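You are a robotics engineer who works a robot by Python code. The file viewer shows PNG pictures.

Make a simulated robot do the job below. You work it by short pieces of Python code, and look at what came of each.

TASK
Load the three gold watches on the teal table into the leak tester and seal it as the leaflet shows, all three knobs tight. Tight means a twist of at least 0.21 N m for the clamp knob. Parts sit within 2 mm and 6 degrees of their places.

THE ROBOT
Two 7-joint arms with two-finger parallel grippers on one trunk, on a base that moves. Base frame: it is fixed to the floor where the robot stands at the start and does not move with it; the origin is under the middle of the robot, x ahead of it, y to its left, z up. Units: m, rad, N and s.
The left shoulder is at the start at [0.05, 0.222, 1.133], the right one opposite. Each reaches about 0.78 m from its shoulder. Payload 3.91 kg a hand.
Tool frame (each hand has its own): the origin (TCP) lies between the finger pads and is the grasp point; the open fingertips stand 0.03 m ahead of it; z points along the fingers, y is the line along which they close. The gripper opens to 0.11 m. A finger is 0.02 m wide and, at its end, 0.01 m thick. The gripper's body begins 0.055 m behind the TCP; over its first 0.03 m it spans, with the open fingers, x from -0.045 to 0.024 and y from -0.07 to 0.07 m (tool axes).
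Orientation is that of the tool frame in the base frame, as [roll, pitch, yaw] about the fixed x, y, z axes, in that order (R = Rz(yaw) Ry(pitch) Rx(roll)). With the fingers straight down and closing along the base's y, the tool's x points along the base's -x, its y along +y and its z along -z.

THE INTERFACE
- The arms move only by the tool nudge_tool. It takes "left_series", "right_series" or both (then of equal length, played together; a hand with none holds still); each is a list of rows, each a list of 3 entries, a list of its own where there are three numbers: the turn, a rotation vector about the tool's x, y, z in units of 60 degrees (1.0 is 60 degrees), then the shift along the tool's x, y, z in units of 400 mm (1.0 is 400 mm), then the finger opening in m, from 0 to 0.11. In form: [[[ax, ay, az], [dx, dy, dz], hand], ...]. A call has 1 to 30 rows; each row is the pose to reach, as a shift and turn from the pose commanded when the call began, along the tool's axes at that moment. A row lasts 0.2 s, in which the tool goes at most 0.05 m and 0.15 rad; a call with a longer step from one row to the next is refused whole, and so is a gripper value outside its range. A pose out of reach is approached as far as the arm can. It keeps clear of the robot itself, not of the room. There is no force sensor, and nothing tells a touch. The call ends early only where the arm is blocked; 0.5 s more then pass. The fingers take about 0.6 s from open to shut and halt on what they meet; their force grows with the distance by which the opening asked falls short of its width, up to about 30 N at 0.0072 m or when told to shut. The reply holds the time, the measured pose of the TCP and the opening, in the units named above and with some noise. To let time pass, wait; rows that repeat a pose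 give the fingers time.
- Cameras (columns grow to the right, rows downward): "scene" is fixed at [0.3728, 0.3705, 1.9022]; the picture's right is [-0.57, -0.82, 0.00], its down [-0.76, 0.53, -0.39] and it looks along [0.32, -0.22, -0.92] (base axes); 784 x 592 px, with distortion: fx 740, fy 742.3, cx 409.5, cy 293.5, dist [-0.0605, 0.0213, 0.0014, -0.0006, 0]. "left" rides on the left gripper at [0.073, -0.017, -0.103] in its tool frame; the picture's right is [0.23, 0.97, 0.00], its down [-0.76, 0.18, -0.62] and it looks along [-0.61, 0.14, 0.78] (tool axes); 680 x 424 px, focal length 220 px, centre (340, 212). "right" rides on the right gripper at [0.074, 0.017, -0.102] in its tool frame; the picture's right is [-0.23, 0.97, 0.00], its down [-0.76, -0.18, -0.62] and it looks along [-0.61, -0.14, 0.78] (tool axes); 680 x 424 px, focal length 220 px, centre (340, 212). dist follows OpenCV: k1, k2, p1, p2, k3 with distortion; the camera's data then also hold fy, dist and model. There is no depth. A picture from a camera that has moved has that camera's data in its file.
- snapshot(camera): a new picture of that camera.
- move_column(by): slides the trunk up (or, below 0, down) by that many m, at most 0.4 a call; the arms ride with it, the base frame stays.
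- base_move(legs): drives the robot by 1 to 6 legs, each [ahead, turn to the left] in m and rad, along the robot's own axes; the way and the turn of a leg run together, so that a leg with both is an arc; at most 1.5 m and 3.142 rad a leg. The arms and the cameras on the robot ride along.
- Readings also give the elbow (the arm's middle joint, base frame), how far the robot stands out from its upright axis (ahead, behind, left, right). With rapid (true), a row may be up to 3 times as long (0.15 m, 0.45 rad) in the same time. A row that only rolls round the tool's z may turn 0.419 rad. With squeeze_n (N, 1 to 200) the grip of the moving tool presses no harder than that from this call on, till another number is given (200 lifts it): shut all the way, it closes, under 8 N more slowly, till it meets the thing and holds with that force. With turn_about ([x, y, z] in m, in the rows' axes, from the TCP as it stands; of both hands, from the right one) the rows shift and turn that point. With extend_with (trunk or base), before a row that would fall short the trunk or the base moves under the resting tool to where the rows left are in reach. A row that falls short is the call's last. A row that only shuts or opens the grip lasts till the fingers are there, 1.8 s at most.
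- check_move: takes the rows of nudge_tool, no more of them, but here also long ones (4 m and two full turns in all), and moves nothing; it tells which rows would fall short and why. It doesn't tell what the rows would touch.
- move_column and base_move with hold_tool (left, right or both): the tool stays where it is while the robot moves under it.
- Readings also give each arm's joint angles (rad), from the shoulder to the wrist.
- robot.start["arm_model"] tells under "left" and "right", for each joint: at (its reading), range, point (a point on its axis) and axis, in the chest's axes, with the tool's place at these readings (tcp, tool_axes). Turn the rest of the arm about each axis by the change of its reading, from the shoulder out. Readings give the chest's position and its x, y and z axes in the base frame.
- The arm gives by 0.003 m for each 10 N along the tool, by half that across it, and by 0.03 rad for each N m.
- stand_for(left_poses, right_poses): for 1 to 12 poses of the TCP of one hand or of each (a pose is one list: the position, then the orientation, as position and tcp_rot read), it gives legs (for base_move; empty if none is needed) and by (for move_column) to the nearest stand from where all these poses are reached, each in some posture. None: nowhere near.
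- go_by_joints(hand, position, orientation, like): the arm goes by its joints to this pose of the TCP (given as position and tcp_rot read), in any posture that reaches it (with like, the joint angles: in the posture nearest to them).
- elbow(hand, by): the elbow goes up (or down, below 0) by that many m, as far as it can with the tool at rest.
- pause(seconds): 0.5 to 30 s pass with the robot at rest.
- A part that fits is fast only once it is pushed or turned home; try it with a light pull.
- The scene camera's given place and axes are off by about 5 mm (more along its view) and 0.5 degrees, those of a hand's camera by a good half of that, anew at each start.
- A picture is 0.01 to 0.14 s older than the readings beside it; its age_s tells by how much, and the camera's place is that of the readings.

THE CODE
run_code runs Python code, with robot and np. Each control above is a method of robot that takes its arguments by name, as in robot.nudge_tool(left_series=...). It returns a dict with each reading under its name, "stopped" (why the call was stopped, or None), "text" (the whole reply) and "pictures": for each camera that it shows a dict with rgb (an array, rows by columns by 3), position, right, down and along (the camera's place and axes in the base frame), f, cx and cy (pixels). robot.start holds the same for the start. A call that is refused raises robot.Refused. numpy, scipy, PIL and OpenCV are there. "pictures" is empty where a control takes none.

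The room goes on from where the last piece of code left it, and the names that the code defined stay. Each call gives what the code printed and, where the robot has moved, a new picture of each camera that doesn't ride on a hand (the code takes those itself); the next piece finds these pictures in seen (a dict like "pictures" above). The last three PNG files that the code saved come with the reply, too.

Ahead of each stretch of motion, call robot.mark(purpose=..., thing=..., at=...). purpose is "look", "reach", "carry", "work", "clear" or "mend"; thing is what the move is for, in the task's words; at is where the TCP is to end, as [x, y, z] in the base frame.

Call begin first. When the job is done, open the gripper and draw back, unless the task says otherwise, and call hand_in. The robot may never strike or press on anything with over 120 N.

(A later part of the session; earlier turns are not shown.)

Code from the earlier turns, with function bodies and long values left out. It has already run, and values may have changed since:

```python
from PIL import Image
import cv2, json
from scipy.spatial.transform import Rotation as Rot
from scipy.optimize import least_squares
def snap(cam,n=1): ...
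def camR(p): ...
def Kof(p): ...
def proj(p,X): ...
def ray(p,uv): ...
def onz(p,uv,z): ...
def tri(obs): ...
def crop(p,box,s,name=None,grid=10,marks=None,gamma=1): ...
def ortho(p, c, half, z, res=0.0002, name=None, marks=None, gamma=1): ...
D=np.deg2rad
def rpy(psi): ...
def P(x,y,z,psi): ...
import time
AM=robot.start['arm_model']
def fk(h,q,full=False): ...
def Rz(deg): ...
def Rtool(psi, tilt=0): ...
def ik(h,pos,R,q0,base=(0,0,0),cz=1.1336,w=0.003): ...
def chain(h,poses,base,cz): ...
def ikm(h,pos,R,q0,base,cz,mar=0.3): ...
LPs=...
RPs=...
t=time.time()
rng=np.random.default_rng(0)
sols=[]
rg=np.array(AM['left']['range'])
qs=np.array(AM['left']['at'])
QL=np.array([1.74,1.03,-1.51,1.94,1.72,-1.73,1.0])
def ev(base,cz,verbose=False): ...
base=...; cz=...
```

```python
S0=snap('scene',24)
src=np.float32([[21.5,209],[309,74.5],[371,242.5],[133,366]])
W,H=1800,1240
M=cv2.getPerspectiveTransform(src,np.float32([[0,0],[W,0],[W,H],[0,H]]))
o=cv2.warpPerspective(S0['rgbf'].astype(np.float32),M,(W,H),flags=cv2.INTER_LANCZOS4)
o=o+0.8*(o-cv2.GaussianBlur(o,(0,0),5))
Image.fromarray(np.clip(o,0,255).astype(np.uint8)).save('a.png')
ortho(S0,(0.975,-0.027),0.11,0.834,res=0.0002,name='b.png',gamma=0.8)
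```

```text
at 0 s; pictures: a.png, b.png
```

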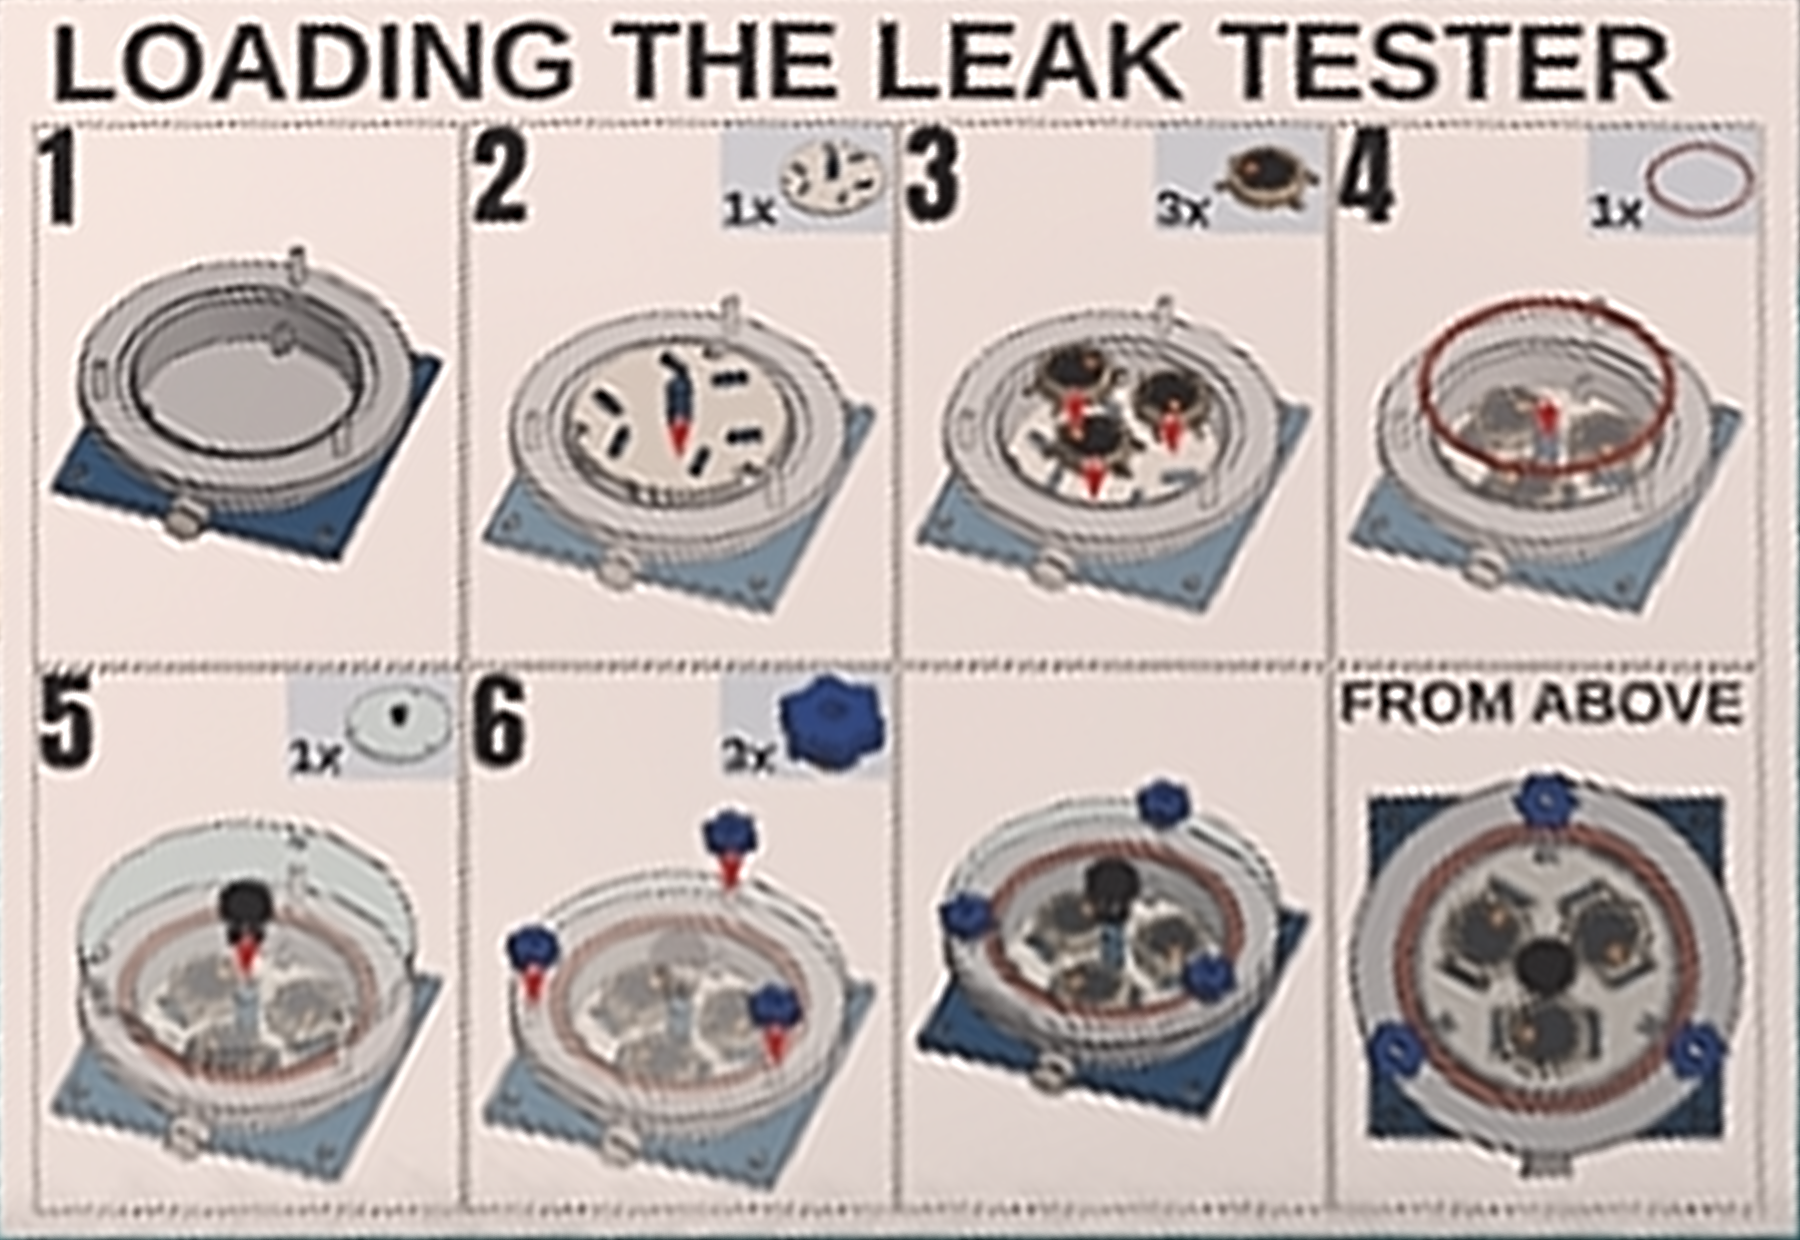

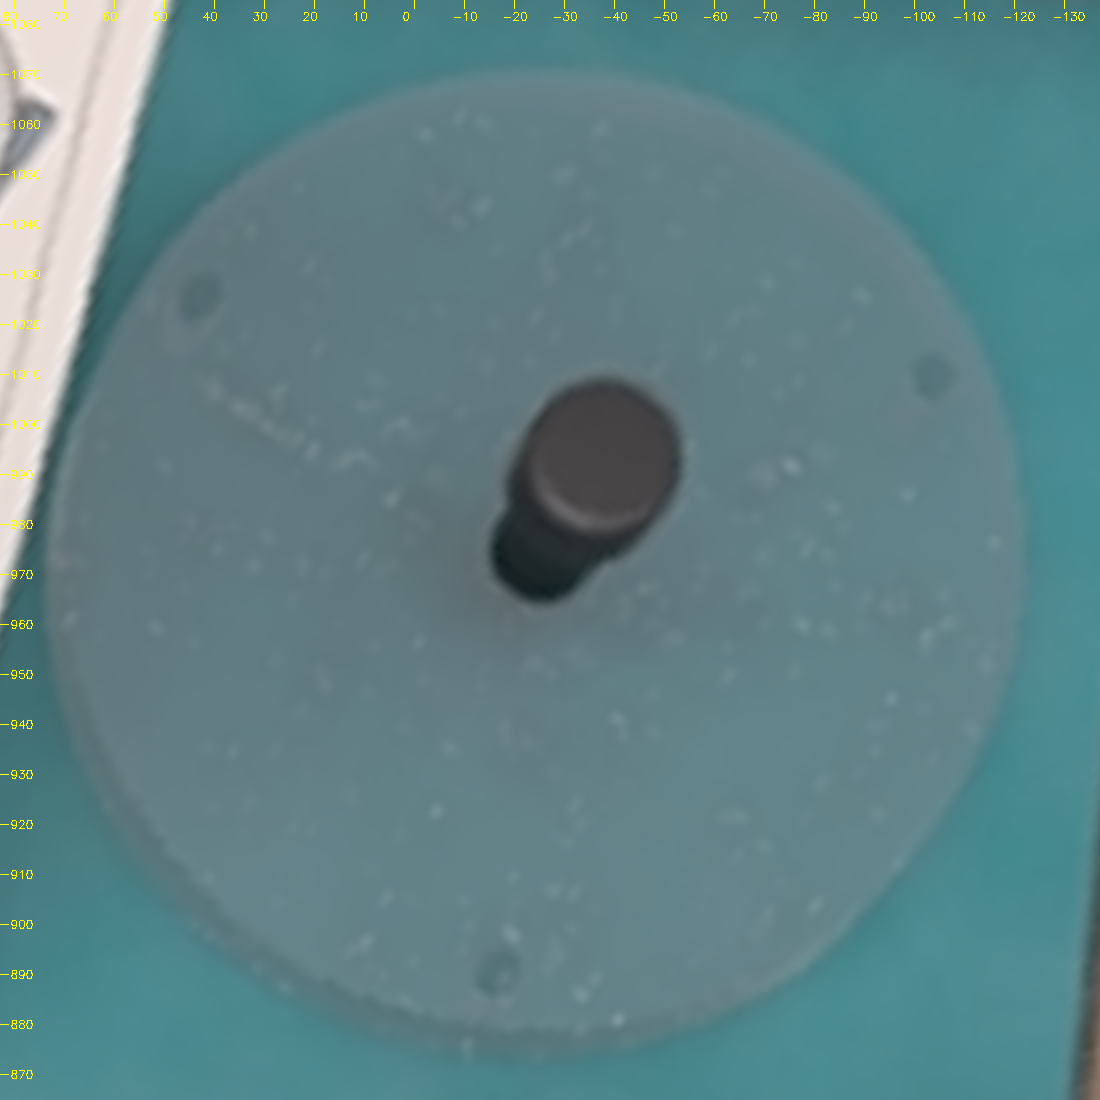

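```python
L0=snap('left',16); R0=snap('right',16)
robot.mark(purpose='reach',thing='watch tray of the leak tester',at=[0.62,0.42,1.094])
a=np.arctan2(0.197,0.279)
r=robot.base_move(legs=[[0,a-0.002],[float(np.hypot(.279,.197)),0],[0,-a]])
print(r['text'])
LAST=r
L1=snap('left',16); R1=snap('right',16)
ps=[robot.snapshot(camera='left') for i in range(8)]
print(ps[0]['text'],ps[0]['taken'])
print(np.std([p['pictures']['left']['position'] for p in ps],0),np.std([p['pictures']['left']['along'] for p in ps],0))
crop(L1,(0,0,680,300),2.4,'a.png',grid=20); crop(R1,(0,0,680,300),2.4,'b.png',grid=20)
```

```text
t: 5.8
left_position: [0.6219, 0.4096, 1.094]
left_tcp_rot: [3.141, 0.001, 3.133]
left_gripper_width: 0.1098
left_joint angles: [-0.468, 2.278, 0.82, 2.101, 2.215, -1.44, 0.93]
left_elbow: [0.4392, 0.6321, 1.3092]
right_position: [0.6174, 0.1509, 1.1571]
right_tcp_rot: [3.139, 0.0, 3.128]
right_gripper_width: 0.1099
right_joint angles: [1.89, 0.335, -1.19, 1.761, -1.152, 1.963, -1.571]
right_elbow: [0.5966, -0.1109, 1.2321]
trunk travel left (down, up): [-0.375, 0.107]
robot x, y, heading: [0.2793, 0.1969, -0.015]
stands out: [0.394, 0.293, 0.511, 0.365]
chest position: [0.2785, 0.195, 1.1335]
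chest axes: [[0.9999, -0.011, 0.0], [0.011, 0.9999, 0.0002], [0.0, -0.0002, 1.0]]
taken 
[0.00000000e+00 5.55111512e-17 2.22044605e-16] [0. 0. 0.]
at 6 s; pictures: scene, a.png, b.png
```

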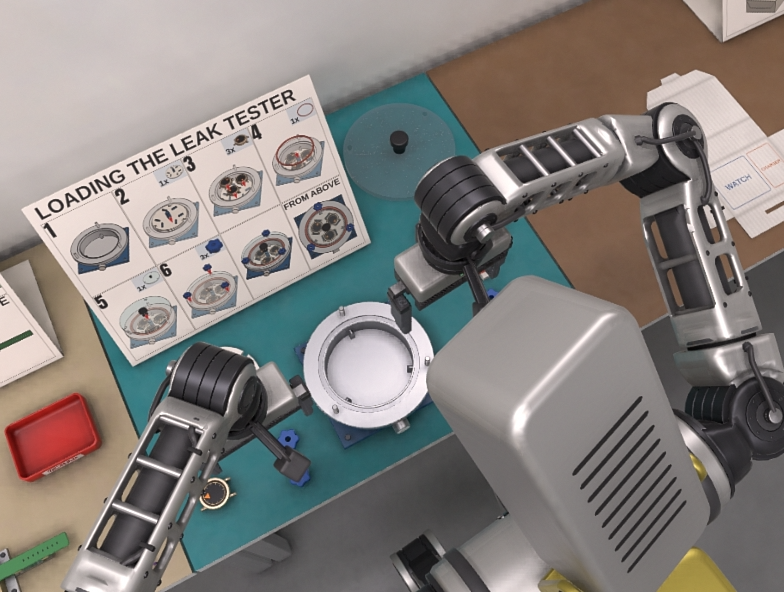

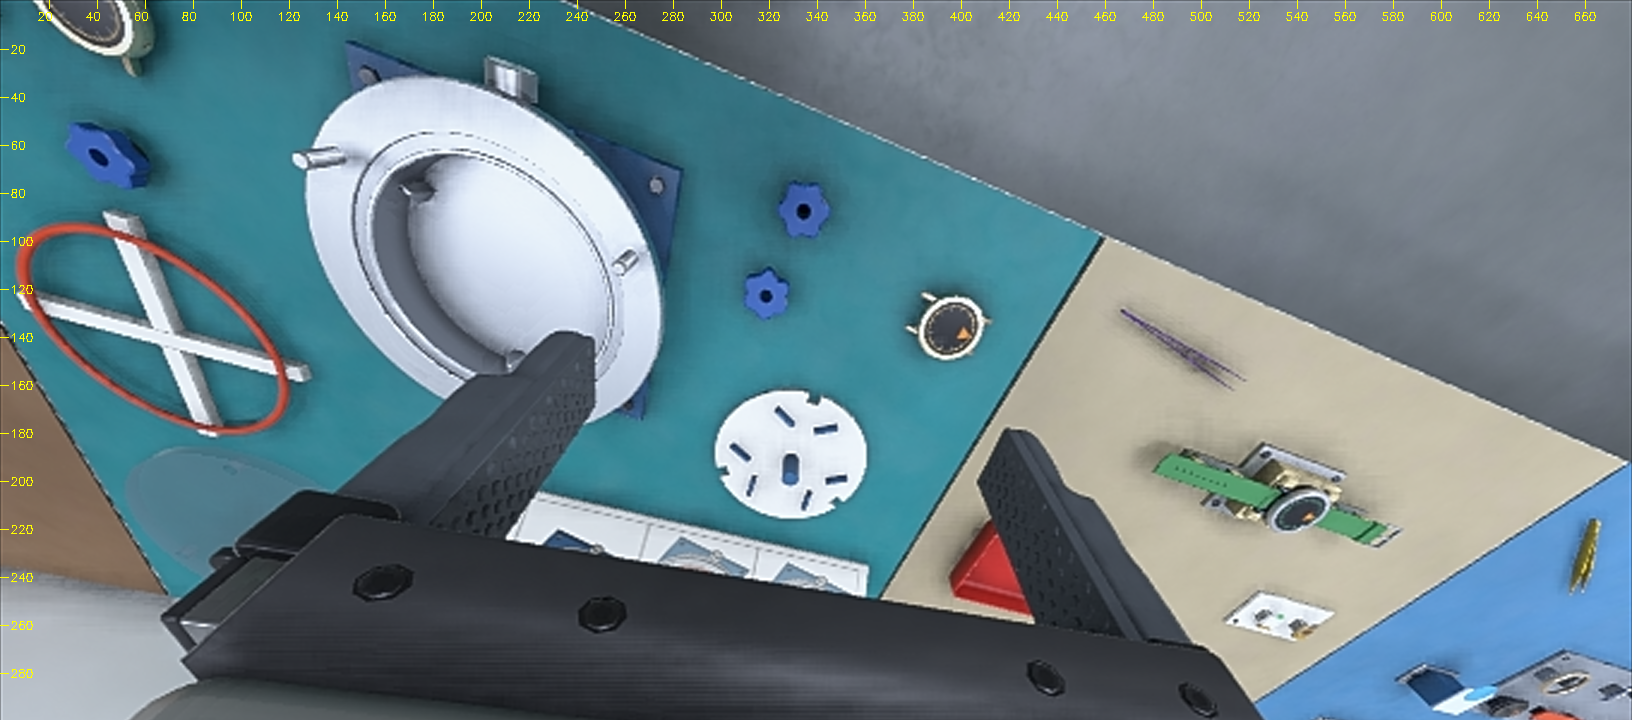

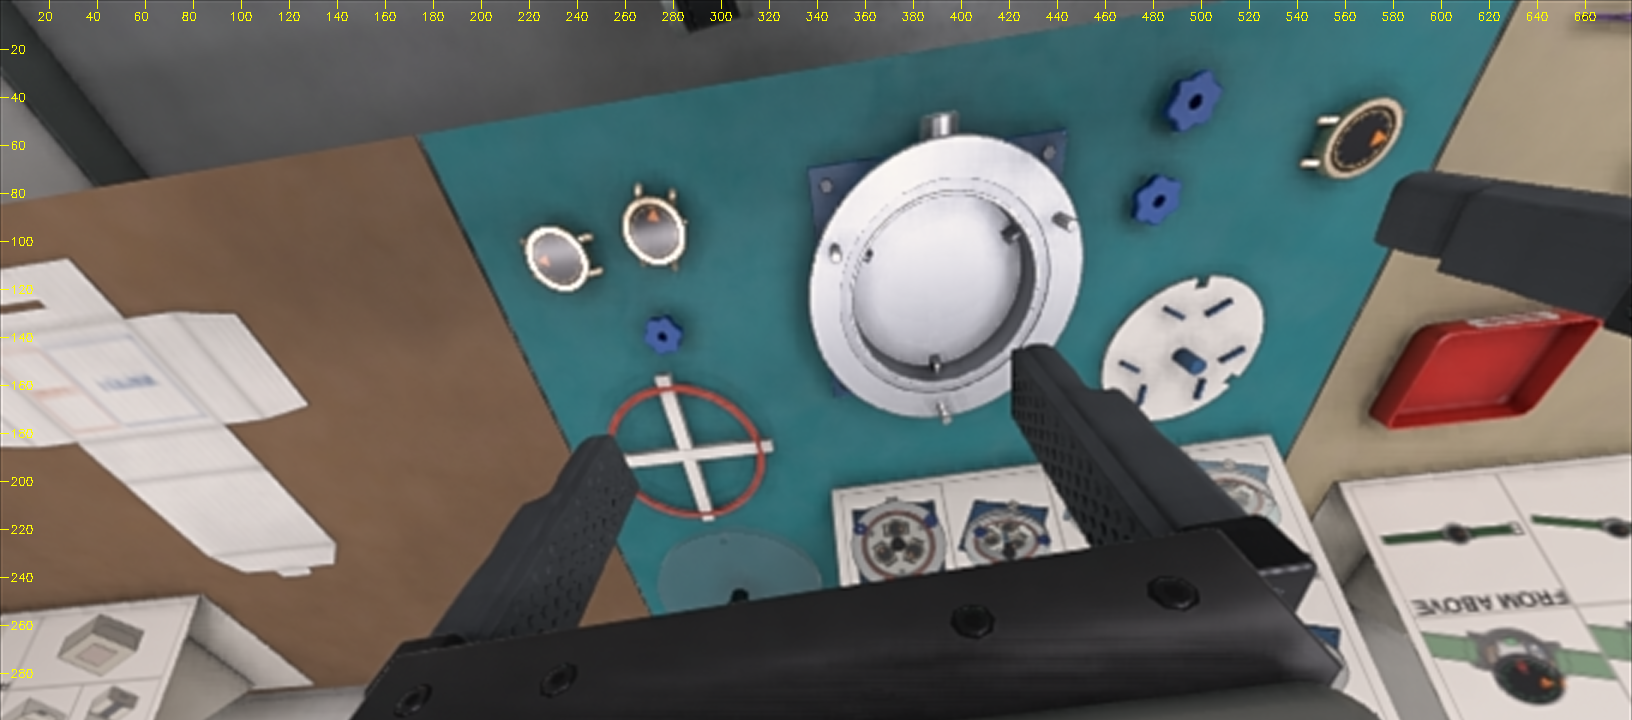

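```python
def tcp(r,h): return np.array(r[h+'_position']),Rot.from_euler('xyz',r[h+'_tcp_rot']).as_matrix()
for h,vs in (('left',(L0,L1)),('right',(R0,R1))):
    for r_,v in zip((robot.start,LAST),vs):
        p,R=tcp(r_,h); print(h,(R.T@(v['position']-p)).round(4),Rot.from_matrix(R.T@camR(v)).as_euler('xyz',degrees=True).round(2),v['f'])
a=robot.snapshot(camera='left')['pictures']['left']['rgb'].astype(float); b=robot.snapshot(camera='left')['pictures']['left']['rgb'].astype(float)
print(np.std(a-b))
crop(L1,(110,10,300,185),8,'a.png'); crop(R1,(325,35,545,185),7,'b.png'); crop(L1,(285,65,425,225),8,'c.png')
```

```text
left [ 0.0729 -0.0169 -0.1023] [-3.851e+01  3.000e-02  7.699e+01] 219.7
left [ 0.073  -0.0176 -0.1037] [-3.851e+01 -1.000e-02  7.691e+01] 219.7
right [ 0.071   0.0167 -0.1025] [-38.56  -0.   103.1 ] 219.7
right [ 0.0736  0.0181 -0.1057] [-38.59  -0.15 103.1 ] 219.7
3.8531599299051003
at 6 s; pictures: a.png, b.png, c.png
```

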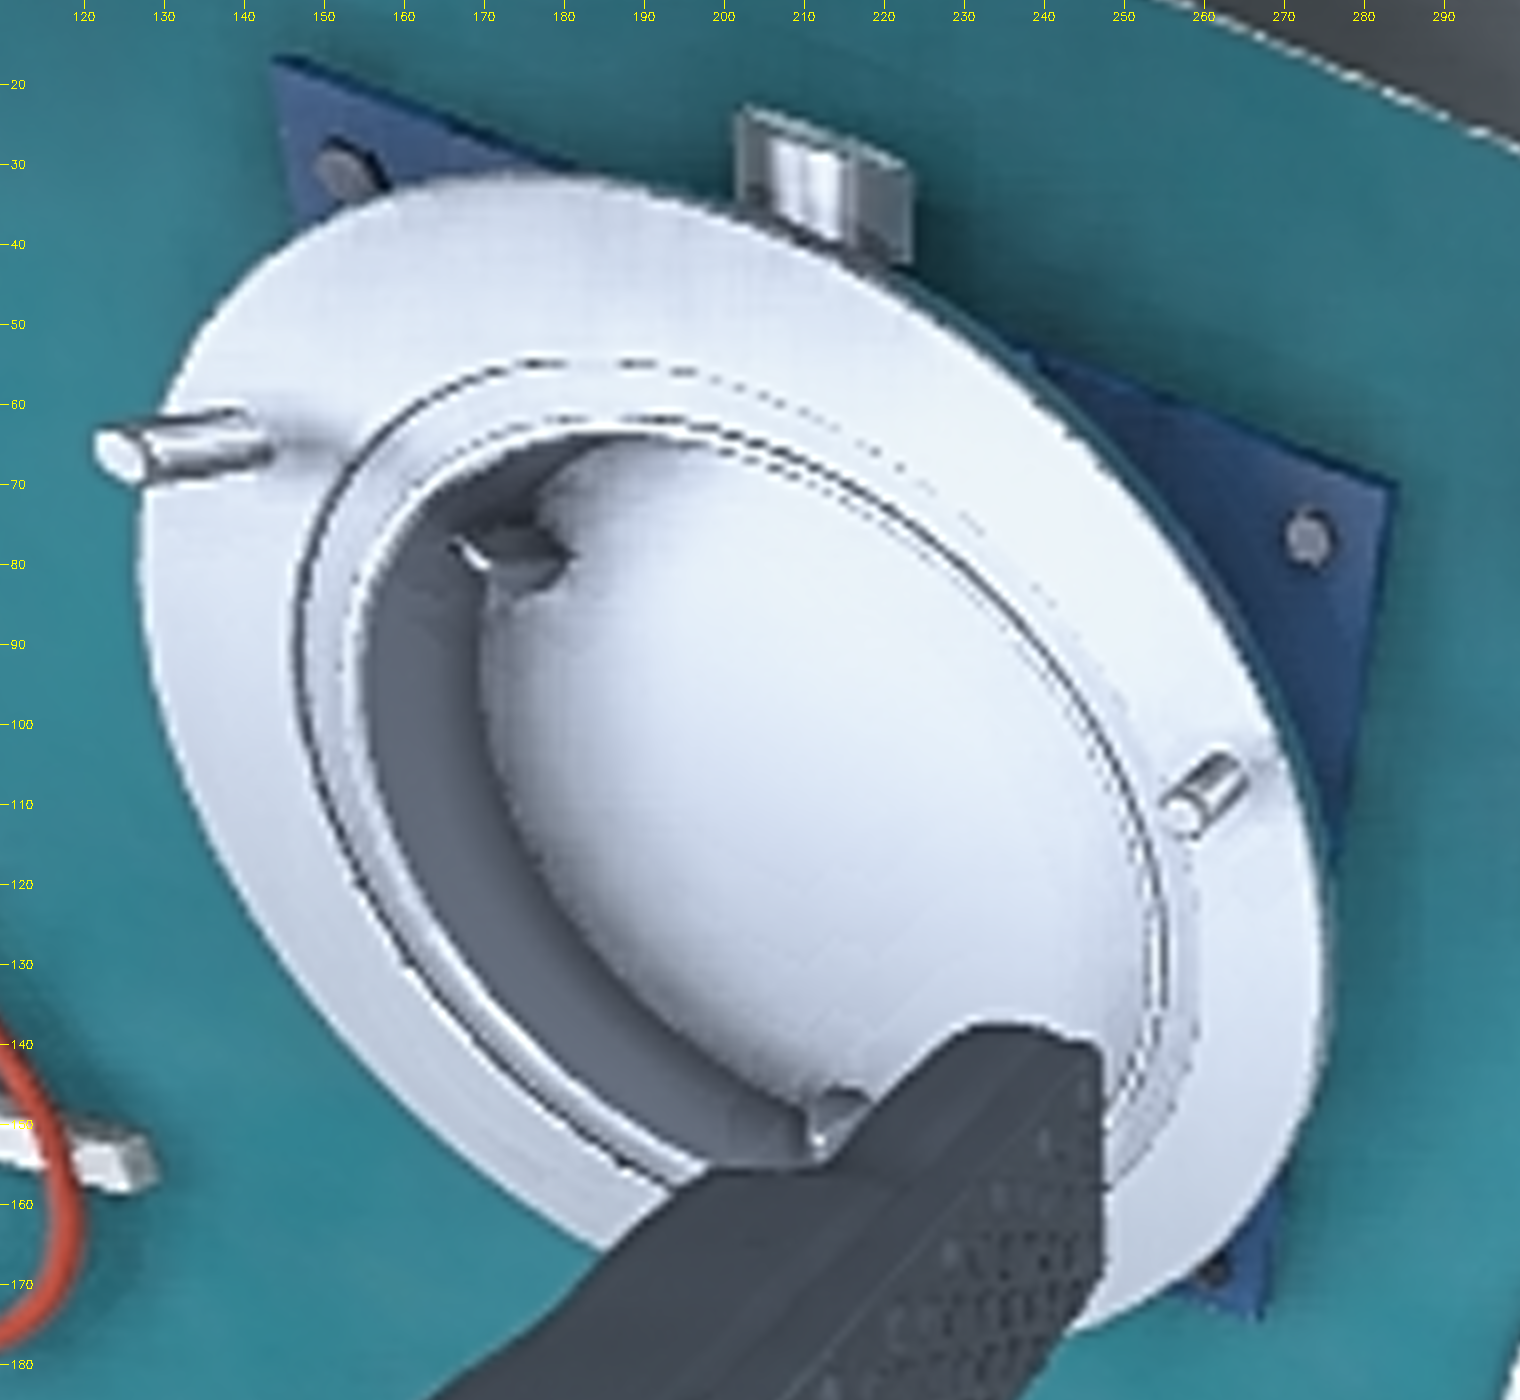

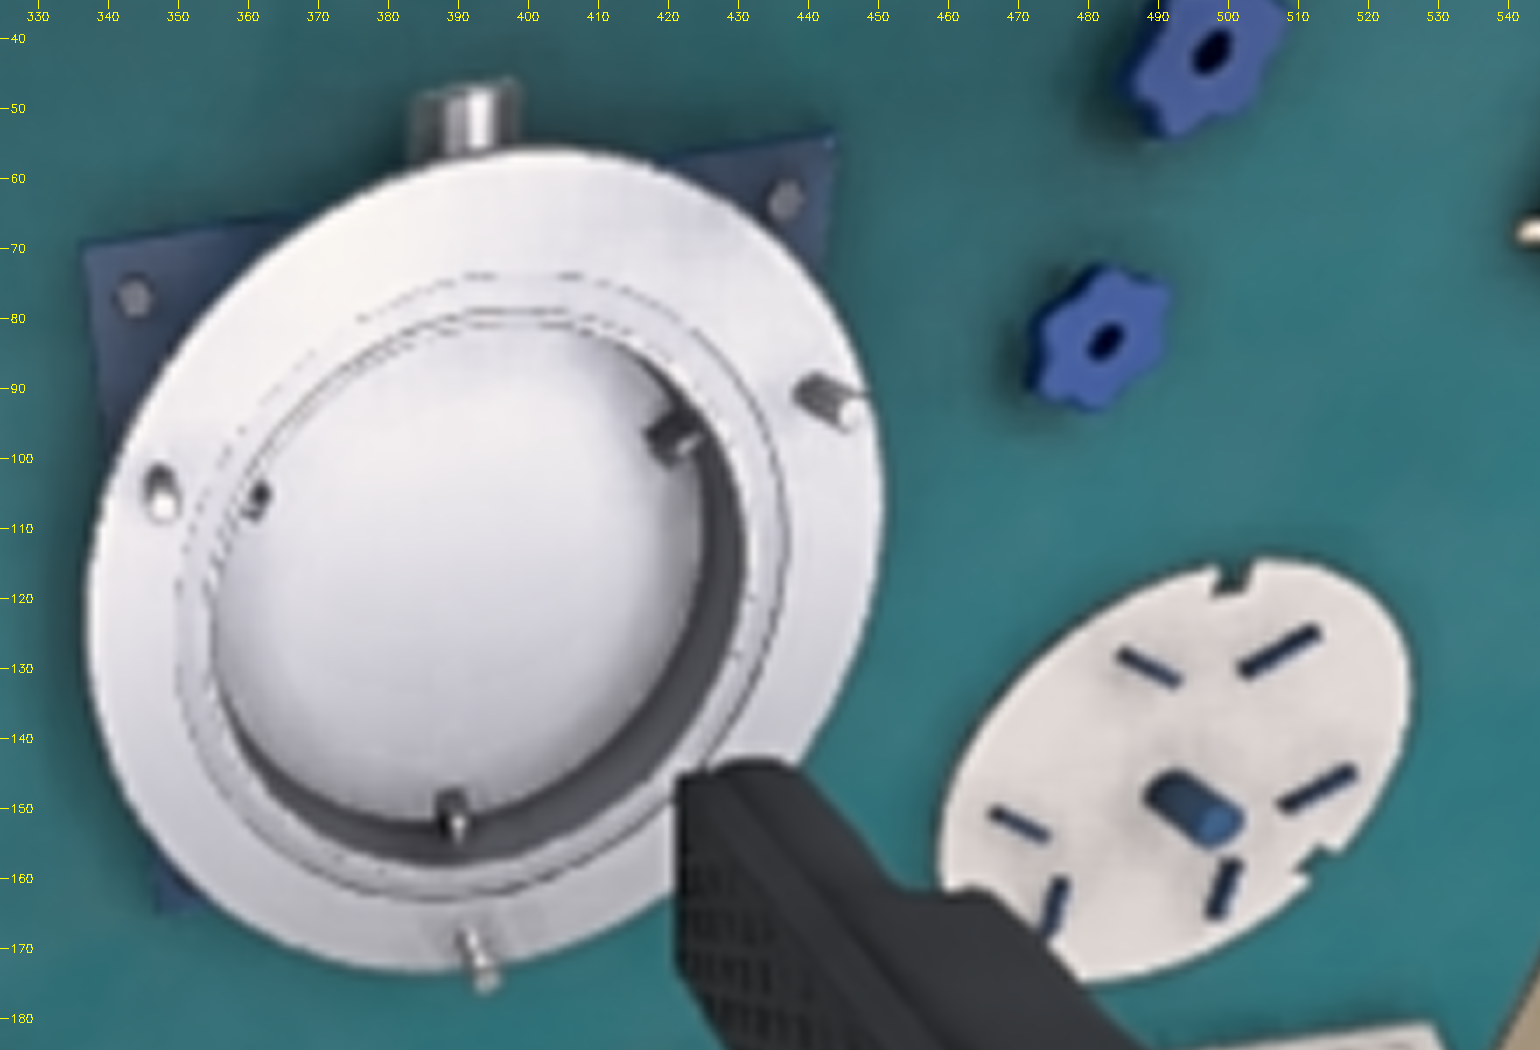

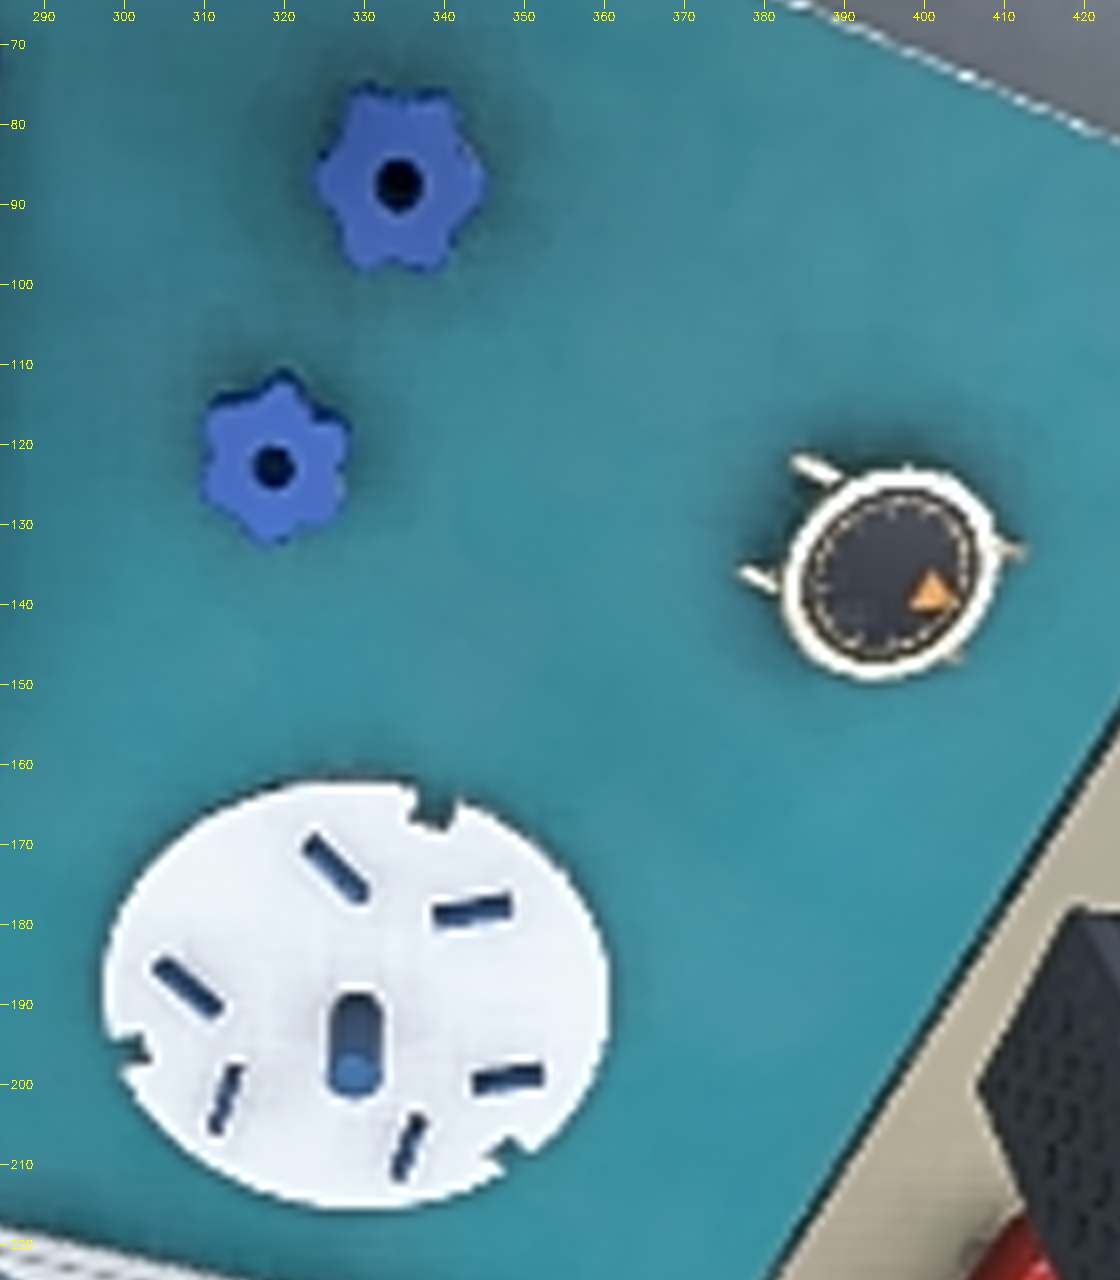

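```python
from scipy.ndimage import map_coordinates, gaussian_filter1d
PAR={}; PRI={}
def par(n,v,s=None):
    PAR[n]=float(v)
    if s is not None: PRI[n]=(float(v),s)
    elif n in PRI: del PRI[n]
VIEWS={}; OBS={}
for c,st,sr in (('S',.006,D(.5)),('L',.003,D(.3)),('R',.003,D(.3))):
    for i in range(3): par(f'{c}t{i}',0,st*(2 if (c=='S' and i==2) else 1)); par(f'{c}r{i}',0,sr)
    par(c+'bias',0,.4)
def addview(n,v,c,st=.0003,sr=D(.04)):
    v['name']=n; v['cam']=c; v['R0']=camR(v); VIEWS[n]=v
    if c!='S':
        for i in range(3): par(f'{n}_t{i}',0,st); par(f'{n}_r{i}',0,sr)
def rv(w):
    th=np.sqrt(w@w)
    if th<1e-12: return np.eye(3)
    k=w/th; K=np.array([[0,-k[2],k[1]],[k[2],0,-k[0]],[-k[1],k[0],0]])
    return np.eye(3)+np.sin(th)*K+(1-np.cos(th))*K@K
def vpose(v,P=None):
    P=P or PAR; c=v['cam']; n=v['name']
    t=np.array([P[f'{c}t{i}']+P.get(f'{n}_t{i}',0) for i in range(3)]); w=np.array([P[f'{c}r{i}']+P.get(f'{n}_r{i}',0) for i in range(3)])
    return v['position']+v['R0']@t, v['R0']@rv(w)
def cal(v):
    p,R=vpose(v); q=dict(v); q.update(position=p,right=R[:,0],down=R[:,1],along=R[:,2]); return q
def pj(v,X,pose=None):
    p,R=pose or vpose(v); c=(np.atleast_2d(X)-p)@R; x=c[:,0]/c[:,2]; y=c[:,1]/c[:,2]
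    if 'dist' in v:
        d=v['dist']; r2=x*x+y*y; k=1+d[0]*r2+d[1]*r2*r2
        x,y=x*k+2*d[2]*x*y+d[3]*(r2+2*x*x), y*k+d[2]*(r2+2*y*y)+2*d[3]*x*y
    return np.c_[x*v['f']+v['cx'],y*v.get('fy',v['f'])+v['cy']]
def val(P,a): return P[a] if isinstance(a,str) else (a(P) if callable(a) else a)
def circ(x,y,z,r): return lambda P,t: np.c_[val(P,x)+val(P,r)*np.cos(t),val(P,y)+val(P,r)*np.sin(t),np.full(len(t),val(P,z))]
CH={'lum':(.33,.34,.33),'r':(1,0,0),'g':(0,1,0),'b':(0,0,1),'red':(1,-.5,-.5),'blue':(0,-1,1),'teal':(-1,1,0)}
def edges(v,key,fn,t,ch='r',pol=-1,rng=3,thr=8,sig=.35,bias=0,mode='edge',excl=None,sm=.5):
    # normal = right-hand side of the curve as seen from above (outward for ccw circles); pol = sign of the gradient along it
    t=np.array(t,float); uv=pj(v,fn(PAR,t)); tg=pj(v,fn(PAR,t+1e-4))-uv; tg/=np.linalg.norm(tg,axis=1,keepdims=True)
    n=np.c_[-tg[:,1],tg[:,0]]
    im=v['rgbf']@np.array(CH[ch],float); s=np.arange(-rng-2,rng+2.01,.1)
    prof=0
    for o in (-.7,0,.7):
        pts=uv[:,None,:]+n[:,None,:]*s[None,:,None]+tg[:,None,:]*o
        prof=prof+map_coordinates(im,[pts[...,1],pts[...,0]],order=1,mode='nearest')/3
    g=pol*(gaussian_filter1d(prof,sm*10,axis=1,order=1)*10 if mode=='edge' else -gaussian_filter1d(prof,sm*10,axis=1,order=2)*100)
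    g=g[:,20:-20]; ss=s[20:-20]; k=g.argmax(1); ok=(g.max(1)>thr)&(k>0)&(k<len(ss)-1)
    m=uv+n*ss[k][:,None]; H,W=im.shape
    ok&=(m[:,0]>2)&(m[:,0]<W-3)&(m[:,1]>2)&(m[:,1]<H-3)
    if 'mask' in v: ok&=~v['mask'][np.clip(m[:,1].round().astype(int),0,H-1),np.clip(m[:,0].round().astype(int),0,W-1)]
    if excl is not None: ok&=~excl(m)
    if ok.sum()>0: OBS[(v['name'],key)]=dict(v=v,fn=fn,t=t[ok],uv=m[ok],n=n[ok],sig=sig,bias=bias)
    else: OBS.pop((v['name'],key),None)
    return int(ok.sum())
def point(v,key,fn,uv,sig=.3):
    OBS[(v['name'],key)]=dict(v=v,fn=lambda P,t:np.repeat(np.atleast_2d(fn(P)),2,0),t=None,uv=np.array([uv,uv],float),n=np.eye(2),sig=sig,bias=0)
def ores(o,P,pose=None):
    r=((pj(o['v'],o['fn'](P,o['t']),pose or vpose(o['v'],P))-o['uv'])*o['n']).sum(1)
    if o['bias']: r=r+o['bias']*P[o['v']['cam']+'bias']
    return r
class Track(dict):
    def __getitem__(s,k): s.used.add(k); return dict.__getitem__(s,k)
    def get(s,k,d=None):
        if k in s: s.used.add(k)
        return dict.get(s,k,d)
COV={}
def solve(free=None,keys=None,it=6,verbose=True):
    obs=[(k,o) for k,o in OBS.items() if keys is None or keys(k)]
    deps=[]
    for k,o in obs:
        T=Track(PAR); T.used=set(); ores(o,T); deps.append([n for n in T.used if (free is None or free(n))])
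    names=sorted(set(sum(deps,[]))); ix={n:i for i,n in enumerate(names)}
    for _ in range(it):
        A=np.zeros((len(names),)*2); b=np.zeros(len(names))
        for (k,o),dp in zip(obs,deps):
            if not dp: continue
            r=ores(o,PAR); J=np.zeros((len(r),len(dp)))
            for j,n in enumerate(dp):
                x=PAR[n]; PAR[n]=x+1e-6; J[:,j]=(ores(o,PAR)-r)/1e-6; PAR[n]=x
            sc=max(2*o['sig'],1.5*np.median(np.abs(r))); w=1/(1+(r/sc)**2)/o['sig']**2
            if len(r)>20: w=w*(20/len(r))**.7
            ii=[ix[n] for n in dp]; A[np.ix_(ii,ii)]+=J.T@(J*w[:,None]); b[ii]-=J.T@(w*r)
        for n in names:
            m,s=PRI.get(n,(PAR[n],.5)); A[ix[n],ix[n]]+=1/s**2; b[ix[n]]-=(PAR[n]-m)/s**2
        d=np.linalg.solve(A,b)
        for n in names: PAR[n]+=d[ix[n]]
    C=np.linalg.inv(A)
    for n in names: COV[n]=np.sqrt(C[ix[n],ix[n]])
    if verbose:
        print(' '.join('%s/%s:%.2f'%(k[0],k[1],np.sqrt(np.median(ores(o,PAR)**2))) for k,o in obs if np.median(np.abs(ores(o,PAR)))>(0.25 if verbose==1 else 0)))
def show(*pre):
    print(' '.join(('%s=%.2f°(%.2f)'%(n,np.rad2deg(PAR[n]),np.rad2deg(COV.get(n,0))) if ('ang' in n or n[-2:] in('r0','r1','r2')) else '%s=%.2f(%.2f)'%(n,PAR[n]*(1 if 'bias' in n else 1000),COV.get(n,0)*(1 if 'bias' in n else 1000))) for n in PAR if n.startswith(pre)))
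def overlay(v,box,s,name=None,extra=None,obs=True,gamma=1):
    o=crop(v,box,s,gamma=gamma); x0,y0=box[:2]
    def dot(m,col,r=14): cv2.circle(o,(int(((m[0]-x0+.5)*s-.5)*16),int(((m[1]-y0+.5)*s-.5)*16)),r,col,-1,cv2.LINE_AA,4)
    if obs:
      for k,ob in OBS.items():
        if k[0]==v['name']:
            for m in ob['uv']: dot(m,(255,0,255))
            for m in pj(v,ob['fn'](PAR,ob['t'])): dot(m,(0,255,0))
    if extra is not None:
        for m in pj(v,np.array(extra)):
            if abs(m).max()<5000: dot(m,(255,255,0))
    if name: Image.fromarray(o).save(name)
    return o
def blob(v,uv,rad,ch='b',pol=-1):
    im=pol*(v['rgbf']@np.array(CH[ch],float)); uv=np.array(uv,float)
    for _ in range(4):
        g=np.arange(-rad,rad+.01,.2); xx,yy=np.meshgrid(g,g); a=map_coordinates(im,[yy+uv[1],xx+uv[0]],order=1); m=xx**2+yy**2<=rad**2
        lo=np.percentile(a[m],25); hi=a[m].max(); w=np.clip((a-lo)/(hi-lo)-.35,0,.3)*m
        uv=uv+np.array([(w*xx).sum(),(w*yy).sum()])/w.sum()
    return uv
for n,v,c in (('S0',S0,'S'),('L0',L0,'L'),('R0',R0,'R'),('L1',L1,'L'),('R1',R1,'R')): addview(n,v,c)
def polymask(v,*polys,dil=3):
    m=np.zeros(v['rgb'].shape[:2],np.uint8)
    for p in polys: cv2.fillPoly(m,[np.array(p,np.int32)],1)
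    v['mask']=cv2.dilate(m,np.ones((2*dil+1,)*2,np.uint8))>0
LG=[(0,424),(0,300),(67,256),(104,215),(139,205),(196,155),(213,155),(232,137),(247,139),(247,172),(211,224),(431,260),(407,200),(419,178),(428,179),(455,207),(510,268),(550,335),(680,424)]
RG=[(0,424),(128,330),(168,267),(180,262),(215,208),(246,181),(258,183),(266,203),(242,259),(454,228),(421,172),(421,145),(437,143),(453,161),(466,162),(490,216),(524,214),(548,236),(560,282),(680,400),(680,424)]
for v in (L0,L1): polymask(v,LG)
for v in (R0,R1): polymask(v,RG)
for k,(x,y) in dict(A=(.606,.399),B=(.659,.387),C=(.666,.0105)).items(): par('k%sx'%k,x); par('k%sy'%k,y)
par('kz',.839)
kn=lambda k:(lambda P:np.array([P['k%sx'%k],P['k%sy'%k],P['kz']]))
for v,k,uv,rad in [(S0,'A',(298.4,474.6),5),(S0,'B',(287.4,438.6),5),(S0,'C',(491,297),4.5),(R0,'A',(564.2,176),3.5),(R0,'B',(548.5,196.9),3),(R0,'C',(386.7,226),2.7),(L0,'A',(388,242),3),(L1,'A',(334.4,87.7),5),(L1,'B',(318.7,122.9),4.5),(L1,'C',(40.6,65),6),(R1,'A',(497.6,42),5),(R1,'B',(482.6,83.4),4.5),(R1,'C',(275.5,139.8),3.5)]:
    u=blob(v,uv,rad); point(v,'k'+k,kn(k),u,.2); print(v['name'],k,(u-uv).round(2),end='; ')
for k,(x,y) in {'1':(.656,.523),'2':(.583,.037),'3':(.593,-.053)}.items(): par('m%sx'%k,x); par('m%sy'%k,y)
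par('mz',.837)
mk=lambda k:(lambda P:np.array([P['m%sx'%k],P['m%sy'%k],P['mz']]))
for v,k,uv,rad in [(S0,'1',(206.7,495.7),3.5),(S0,'2',(508.4,348.6),3.3),(S0,'3',(551.6,312.3),3.3),(R0,'1',(615.3,183.5),2.7),(R0,'2',(395.3,198.3),2.5),(R0,'3',(357.3,207.8),2.5),(L0,'2',(224.6,205.4),2.3),(L1,'1',(401,138.7),3.3),(R1,'1',(574,57),3.5),(R1,'2',(271.8,89.3),3),(R1,'3',(226.5,108.2),3)]:
    v['_']=0; CH['or']=(1,0,-1); u=blob(v,uv,rad,'or',1); point(v,'m'+k,mk(k),u,.35); print(v['name'],k,(u-uv).round(2),end='; ')
par('Tx',.676);par('Ty',.233);par('Tz',.868);par('TR',.095);par('TRb',.065);par('Tang',D(-6));par('TRs',.085);par('Tzs',.888)
stud=lambda i,z='Tzs':(lambda P:np.array([P['Tx']+P['TRs']*np.cos(P['Tang']+i*2*np.pi/3),P['Ty']+P['TRs']*np.sin(P['Tang']+i*2*np.pi/3),val(P,z)]))
for v,i,uv in [(S0,0,(340.8,307.8)),(S0,1,(334.3,406.3)),(S0,2,(427,357.8)),(L1,1,(257.3,111.5)),(L1,2,(124.7,66.4)),(R1,0,(394,174.3)),(R1,1,(445.8,93.6)),(R1,2,(347.8,106.6))]: point(v,'stud%d'%i,stud(i),uv,.4)
solve(); print(); show('S','Lt','Lr','Rt','Rr','k','m','T')
```

```text
S0 A [0.09 0.01]; S0 B [0.04 0.03]; S0 C [-0.03  0.07]; R0 A [0.08 0.1 ]; R0 B [0.08 0.04]; R0 C [0.01 0.26]; L0 A [0.   0.13]; L1 A [-0.01 -0.07]; L1 B [0.03 0.05]; L1 C [0.09 0.1 ]; R1 A [ 0.1  -0.01]; R1 B [-0.08 -0.02]; R1 C [-0.    0.04]; S0 1 [0.19 0.23]; S0 2 [-0.07 -0.08]; S0 3 [ 0.1  -0.13]; R0 1 [ 0.28 -0.04]; R0 2 [ 0.07 -0.3 ]; R0 3 [-0.54 -0.03]; L0 2 [0.03 0.21]; L1 1 [0.17 0.2 ]; R1 1 [ 0.02 -0.01]; R1 2 [-0.1   0.16]; R1 3 [-0.17  0.14]; L0/m2:0.31

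St0=2.10(4.24) Sr0=0.18°(0.24) St1=-1.50(4.47) Sr1=-0.09°(0.22) St2=-7.05(2.74) Sr2=0.09°(0.11) Sbias=0.00(0.00) Lt0=1.89(2.21) Lr0=-0.23°(0.19) Lt1=-0.37(2.23) Lr1=0.32°(0.13) Lt2=1.05(2.13) Lr2=-0.04°(0.11) Rt0=-1.20(2.16) Rr0=0.03°(0.16) Rt1=0.80(2.26) Rr1=0.27°(0.10) Rt2=0.01(2.14) Rr2=-0.25°(0.09) kAx=606.58(2.27) kAy=400.94(2.25) kBx=659.81(2.27) kBy=387.12(2.24) kCx=667.92(2.33) kCy=9.64(2.27) kz=840.10(2.32) m1x=655.91(2.31) m1y=524.60(2.44) m2x=585.69(2.33) m2y=38.06(2.21) m3x=594.37(2.36) m3y=-54.39(2.31) mz=836.64(2.39) Tx=681.08(2.27) Ty=229.66(2.16) Tz=868.00(0.00) TR=95.00(0.00) TRb=65.00(0.00) Tang=-6.32°(0.17) TRs=85.90(0.34) Tzs=893.48(2.41)
at 6 s; pictures: none, as the robot has not moved
```

```python
MOUNT={'L':(np.array([.073,-.017,-.103]),Rot.from_euler('xyz',[-38.52,0,76.95],degrees=True).as_matrix()),
       'R':(np.array([.074,.017,-.102]),Rot.from_euler('xyz',[-38.52,0,103.05],degrees=True).as_matrix())}
def toolof(v):
    t,M=MOUNT[v['cam']]; R=v['R0']@M.T; return v['position']-R@t,R
def intool(v,X):
    p,R=toolof(v); return np.atleast_2d(X)@R.T+p
def fingerpts(w):
    o=[]
    for s in (-1,1):
        for x in np.linspace(-.01,.01,11): o.append((x,s*w/2,.03))
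        for z in np.linspace(-.02,.03,26): o+= [(.01,s*w/2,z),(-.01,s*w/2,z)]
        for y in np.linspace(0,.01,6): o.append((.01,s*(w/2+y),.03))
    return np.array(o)
A=np.linspace(0,2*np.pi,120,endpoint=False)
par('Yx',.785);par('Yy',.43);par('Yz',.83);par('YR',.0625)
par('Ox',.776);par('Oy',-.017);par('Oz',.84);par('OR',.071)
for k,(x,y) in {'1':(.655,.513),'2':(.595,.035),'3':(.595,-.043)}.items(): par('w%sx'%k,x); par('w%sy'%k,y)
par('wz',.838);par('wR',.0225);PAR['Tz']=.872
flange=circ('Tx','Ty','Tz','TR'); tray=circ('Yx','Yy','Yz','YR'); ring=circ('Ox','Oy','Oz','OR')
watch=lambda k:circ('w%sx'%k,'w%sy'%k,'wz','wR')
for it,rg_ in enumerate((4,2,1.5)):
    for v in (S0,L1,R1):
        edges(v,'fl',flange,A,'r',-1,rg_,25,bias=1); edges(v,'tray',tray,A,'r',-1,rg_,25,bias=1)
        edges(v,'ring',ring,A,'red',1,rg_,5,mode='ridge',sm=1.3,sig=.5)
        for k in ('123' if v is not L1 else '1'): edges(v,'w'+k,watch(k),A[::3],'r',-1,min(rg_,2),25,bias=1)
    solve(verbose=it==2)
show('S','Lt','Lr','Lb','Rt','Rr','Rb','k','m','T','Y','O','w','L0','L1','R0','R1')
overlay(L1,(0,0,460,270),3.5,'a.png',intool(L1,fingerpts(.11)))
overlay(R1,(160,0,620,270),3.5,'b.png',intool(R1,fingerpts(.11)))
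```

```text
L0/m2:0.36 R1/stud2:0.32
St0=2.19(2.85) Sr0=0.04°(0.14) St1=-3.62(3.03) Sr1=-0.11°(0.12) St2=-6.86(2.55) Sr2=0.09°(0.09) Sbias=0.28(0.14) Lt0=1.69(2.09) Lr0=-0.12°(0.11) Lt1=0.13(2.09) Lr1=0.42°(0.08) Lt2=1.05(2.10) Lr2=0.01°(0.09) Lbias=0.32(0.13) Rt0=-1.00(2.06) Rr0=-0.01°(0.11) Rt1=-0.21(2.09) Rr1=0.29°(0.07) Rt2=-0.14(2.10) Rr2=-0.21°(0.08) Rbias=0.42(0.12) L0_t0=0.02(0.29) L0_r0=-0.02°(0.04) L0_t1=0.14(0.29) L0_r1=0.00°(0.04) L0_t2=0.03(0.29) L0_r2=-0.01°(0.04) R0_t0=0.00(0.29) R0_r0=0.03°(0.04) R0_t1=-0.16(0.29) R0_r1=0.01°(0.04) R0_t2=-0.07(0.29) R0_r2=-0.02°(0.04) L1_t0=-0.01(0.29) L1_r0=0.02°(0.04) L1_t1=-0.14(0.29) L1_r1=0.00°(0.04) L1_t2=-0.02(0.29) L1_r2=0.01°(0.04) R1_t0=-0.01(0.29) R1_r0=-0.03°(0.04) R1_t1=0.16(0.29) R1_r1=-0.01°(0.04) R1_t2=0.06(0.29) R1_r2=0.01°(0.04) kAx=606.31(2.16) kAy=401.56(2.13) kBx=659.57(2.16) kBy=387.74(2.13) kCx=667.60(2.19) kCy=10.35(2.15) kz=839.73(2.26) m1x=655.72(2.21) m1y=525.38(2.25) m2x=585.34(2.20) m2y=38.66(2.13) m3x=594.00(2.23) m3y=-53.75(2.20) mz=836.24(2.31) Tx=680.82(2.14) Ty=230.41(2.08) Tz=867.31(2.28) TR=96.05(0.30) TRb=65.00(0.00) Tang=-6.30°(0.17) TRs=85.88(0.28) Tzs=893.52(2.29) Yx=788.93(2.23) Yy=429.47(2.19) Yz=828.04(2.37) YR=62.34(0.29) Ox=784.31(2.26) Oy=-17.63(2.24) Oz=833.36(2.39) OR=71.21(0.19) w1x=654.17(2.19) w1y=515.21(2.22) w2x=595.02(2.17) w2y=35.12(2.14) w3x=595.58(2.20) w3y=-43.50(2.19) wz=836.64(2.31) wR=21.36(0.21)
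at 6 s; pictures: a.png, b.png
```

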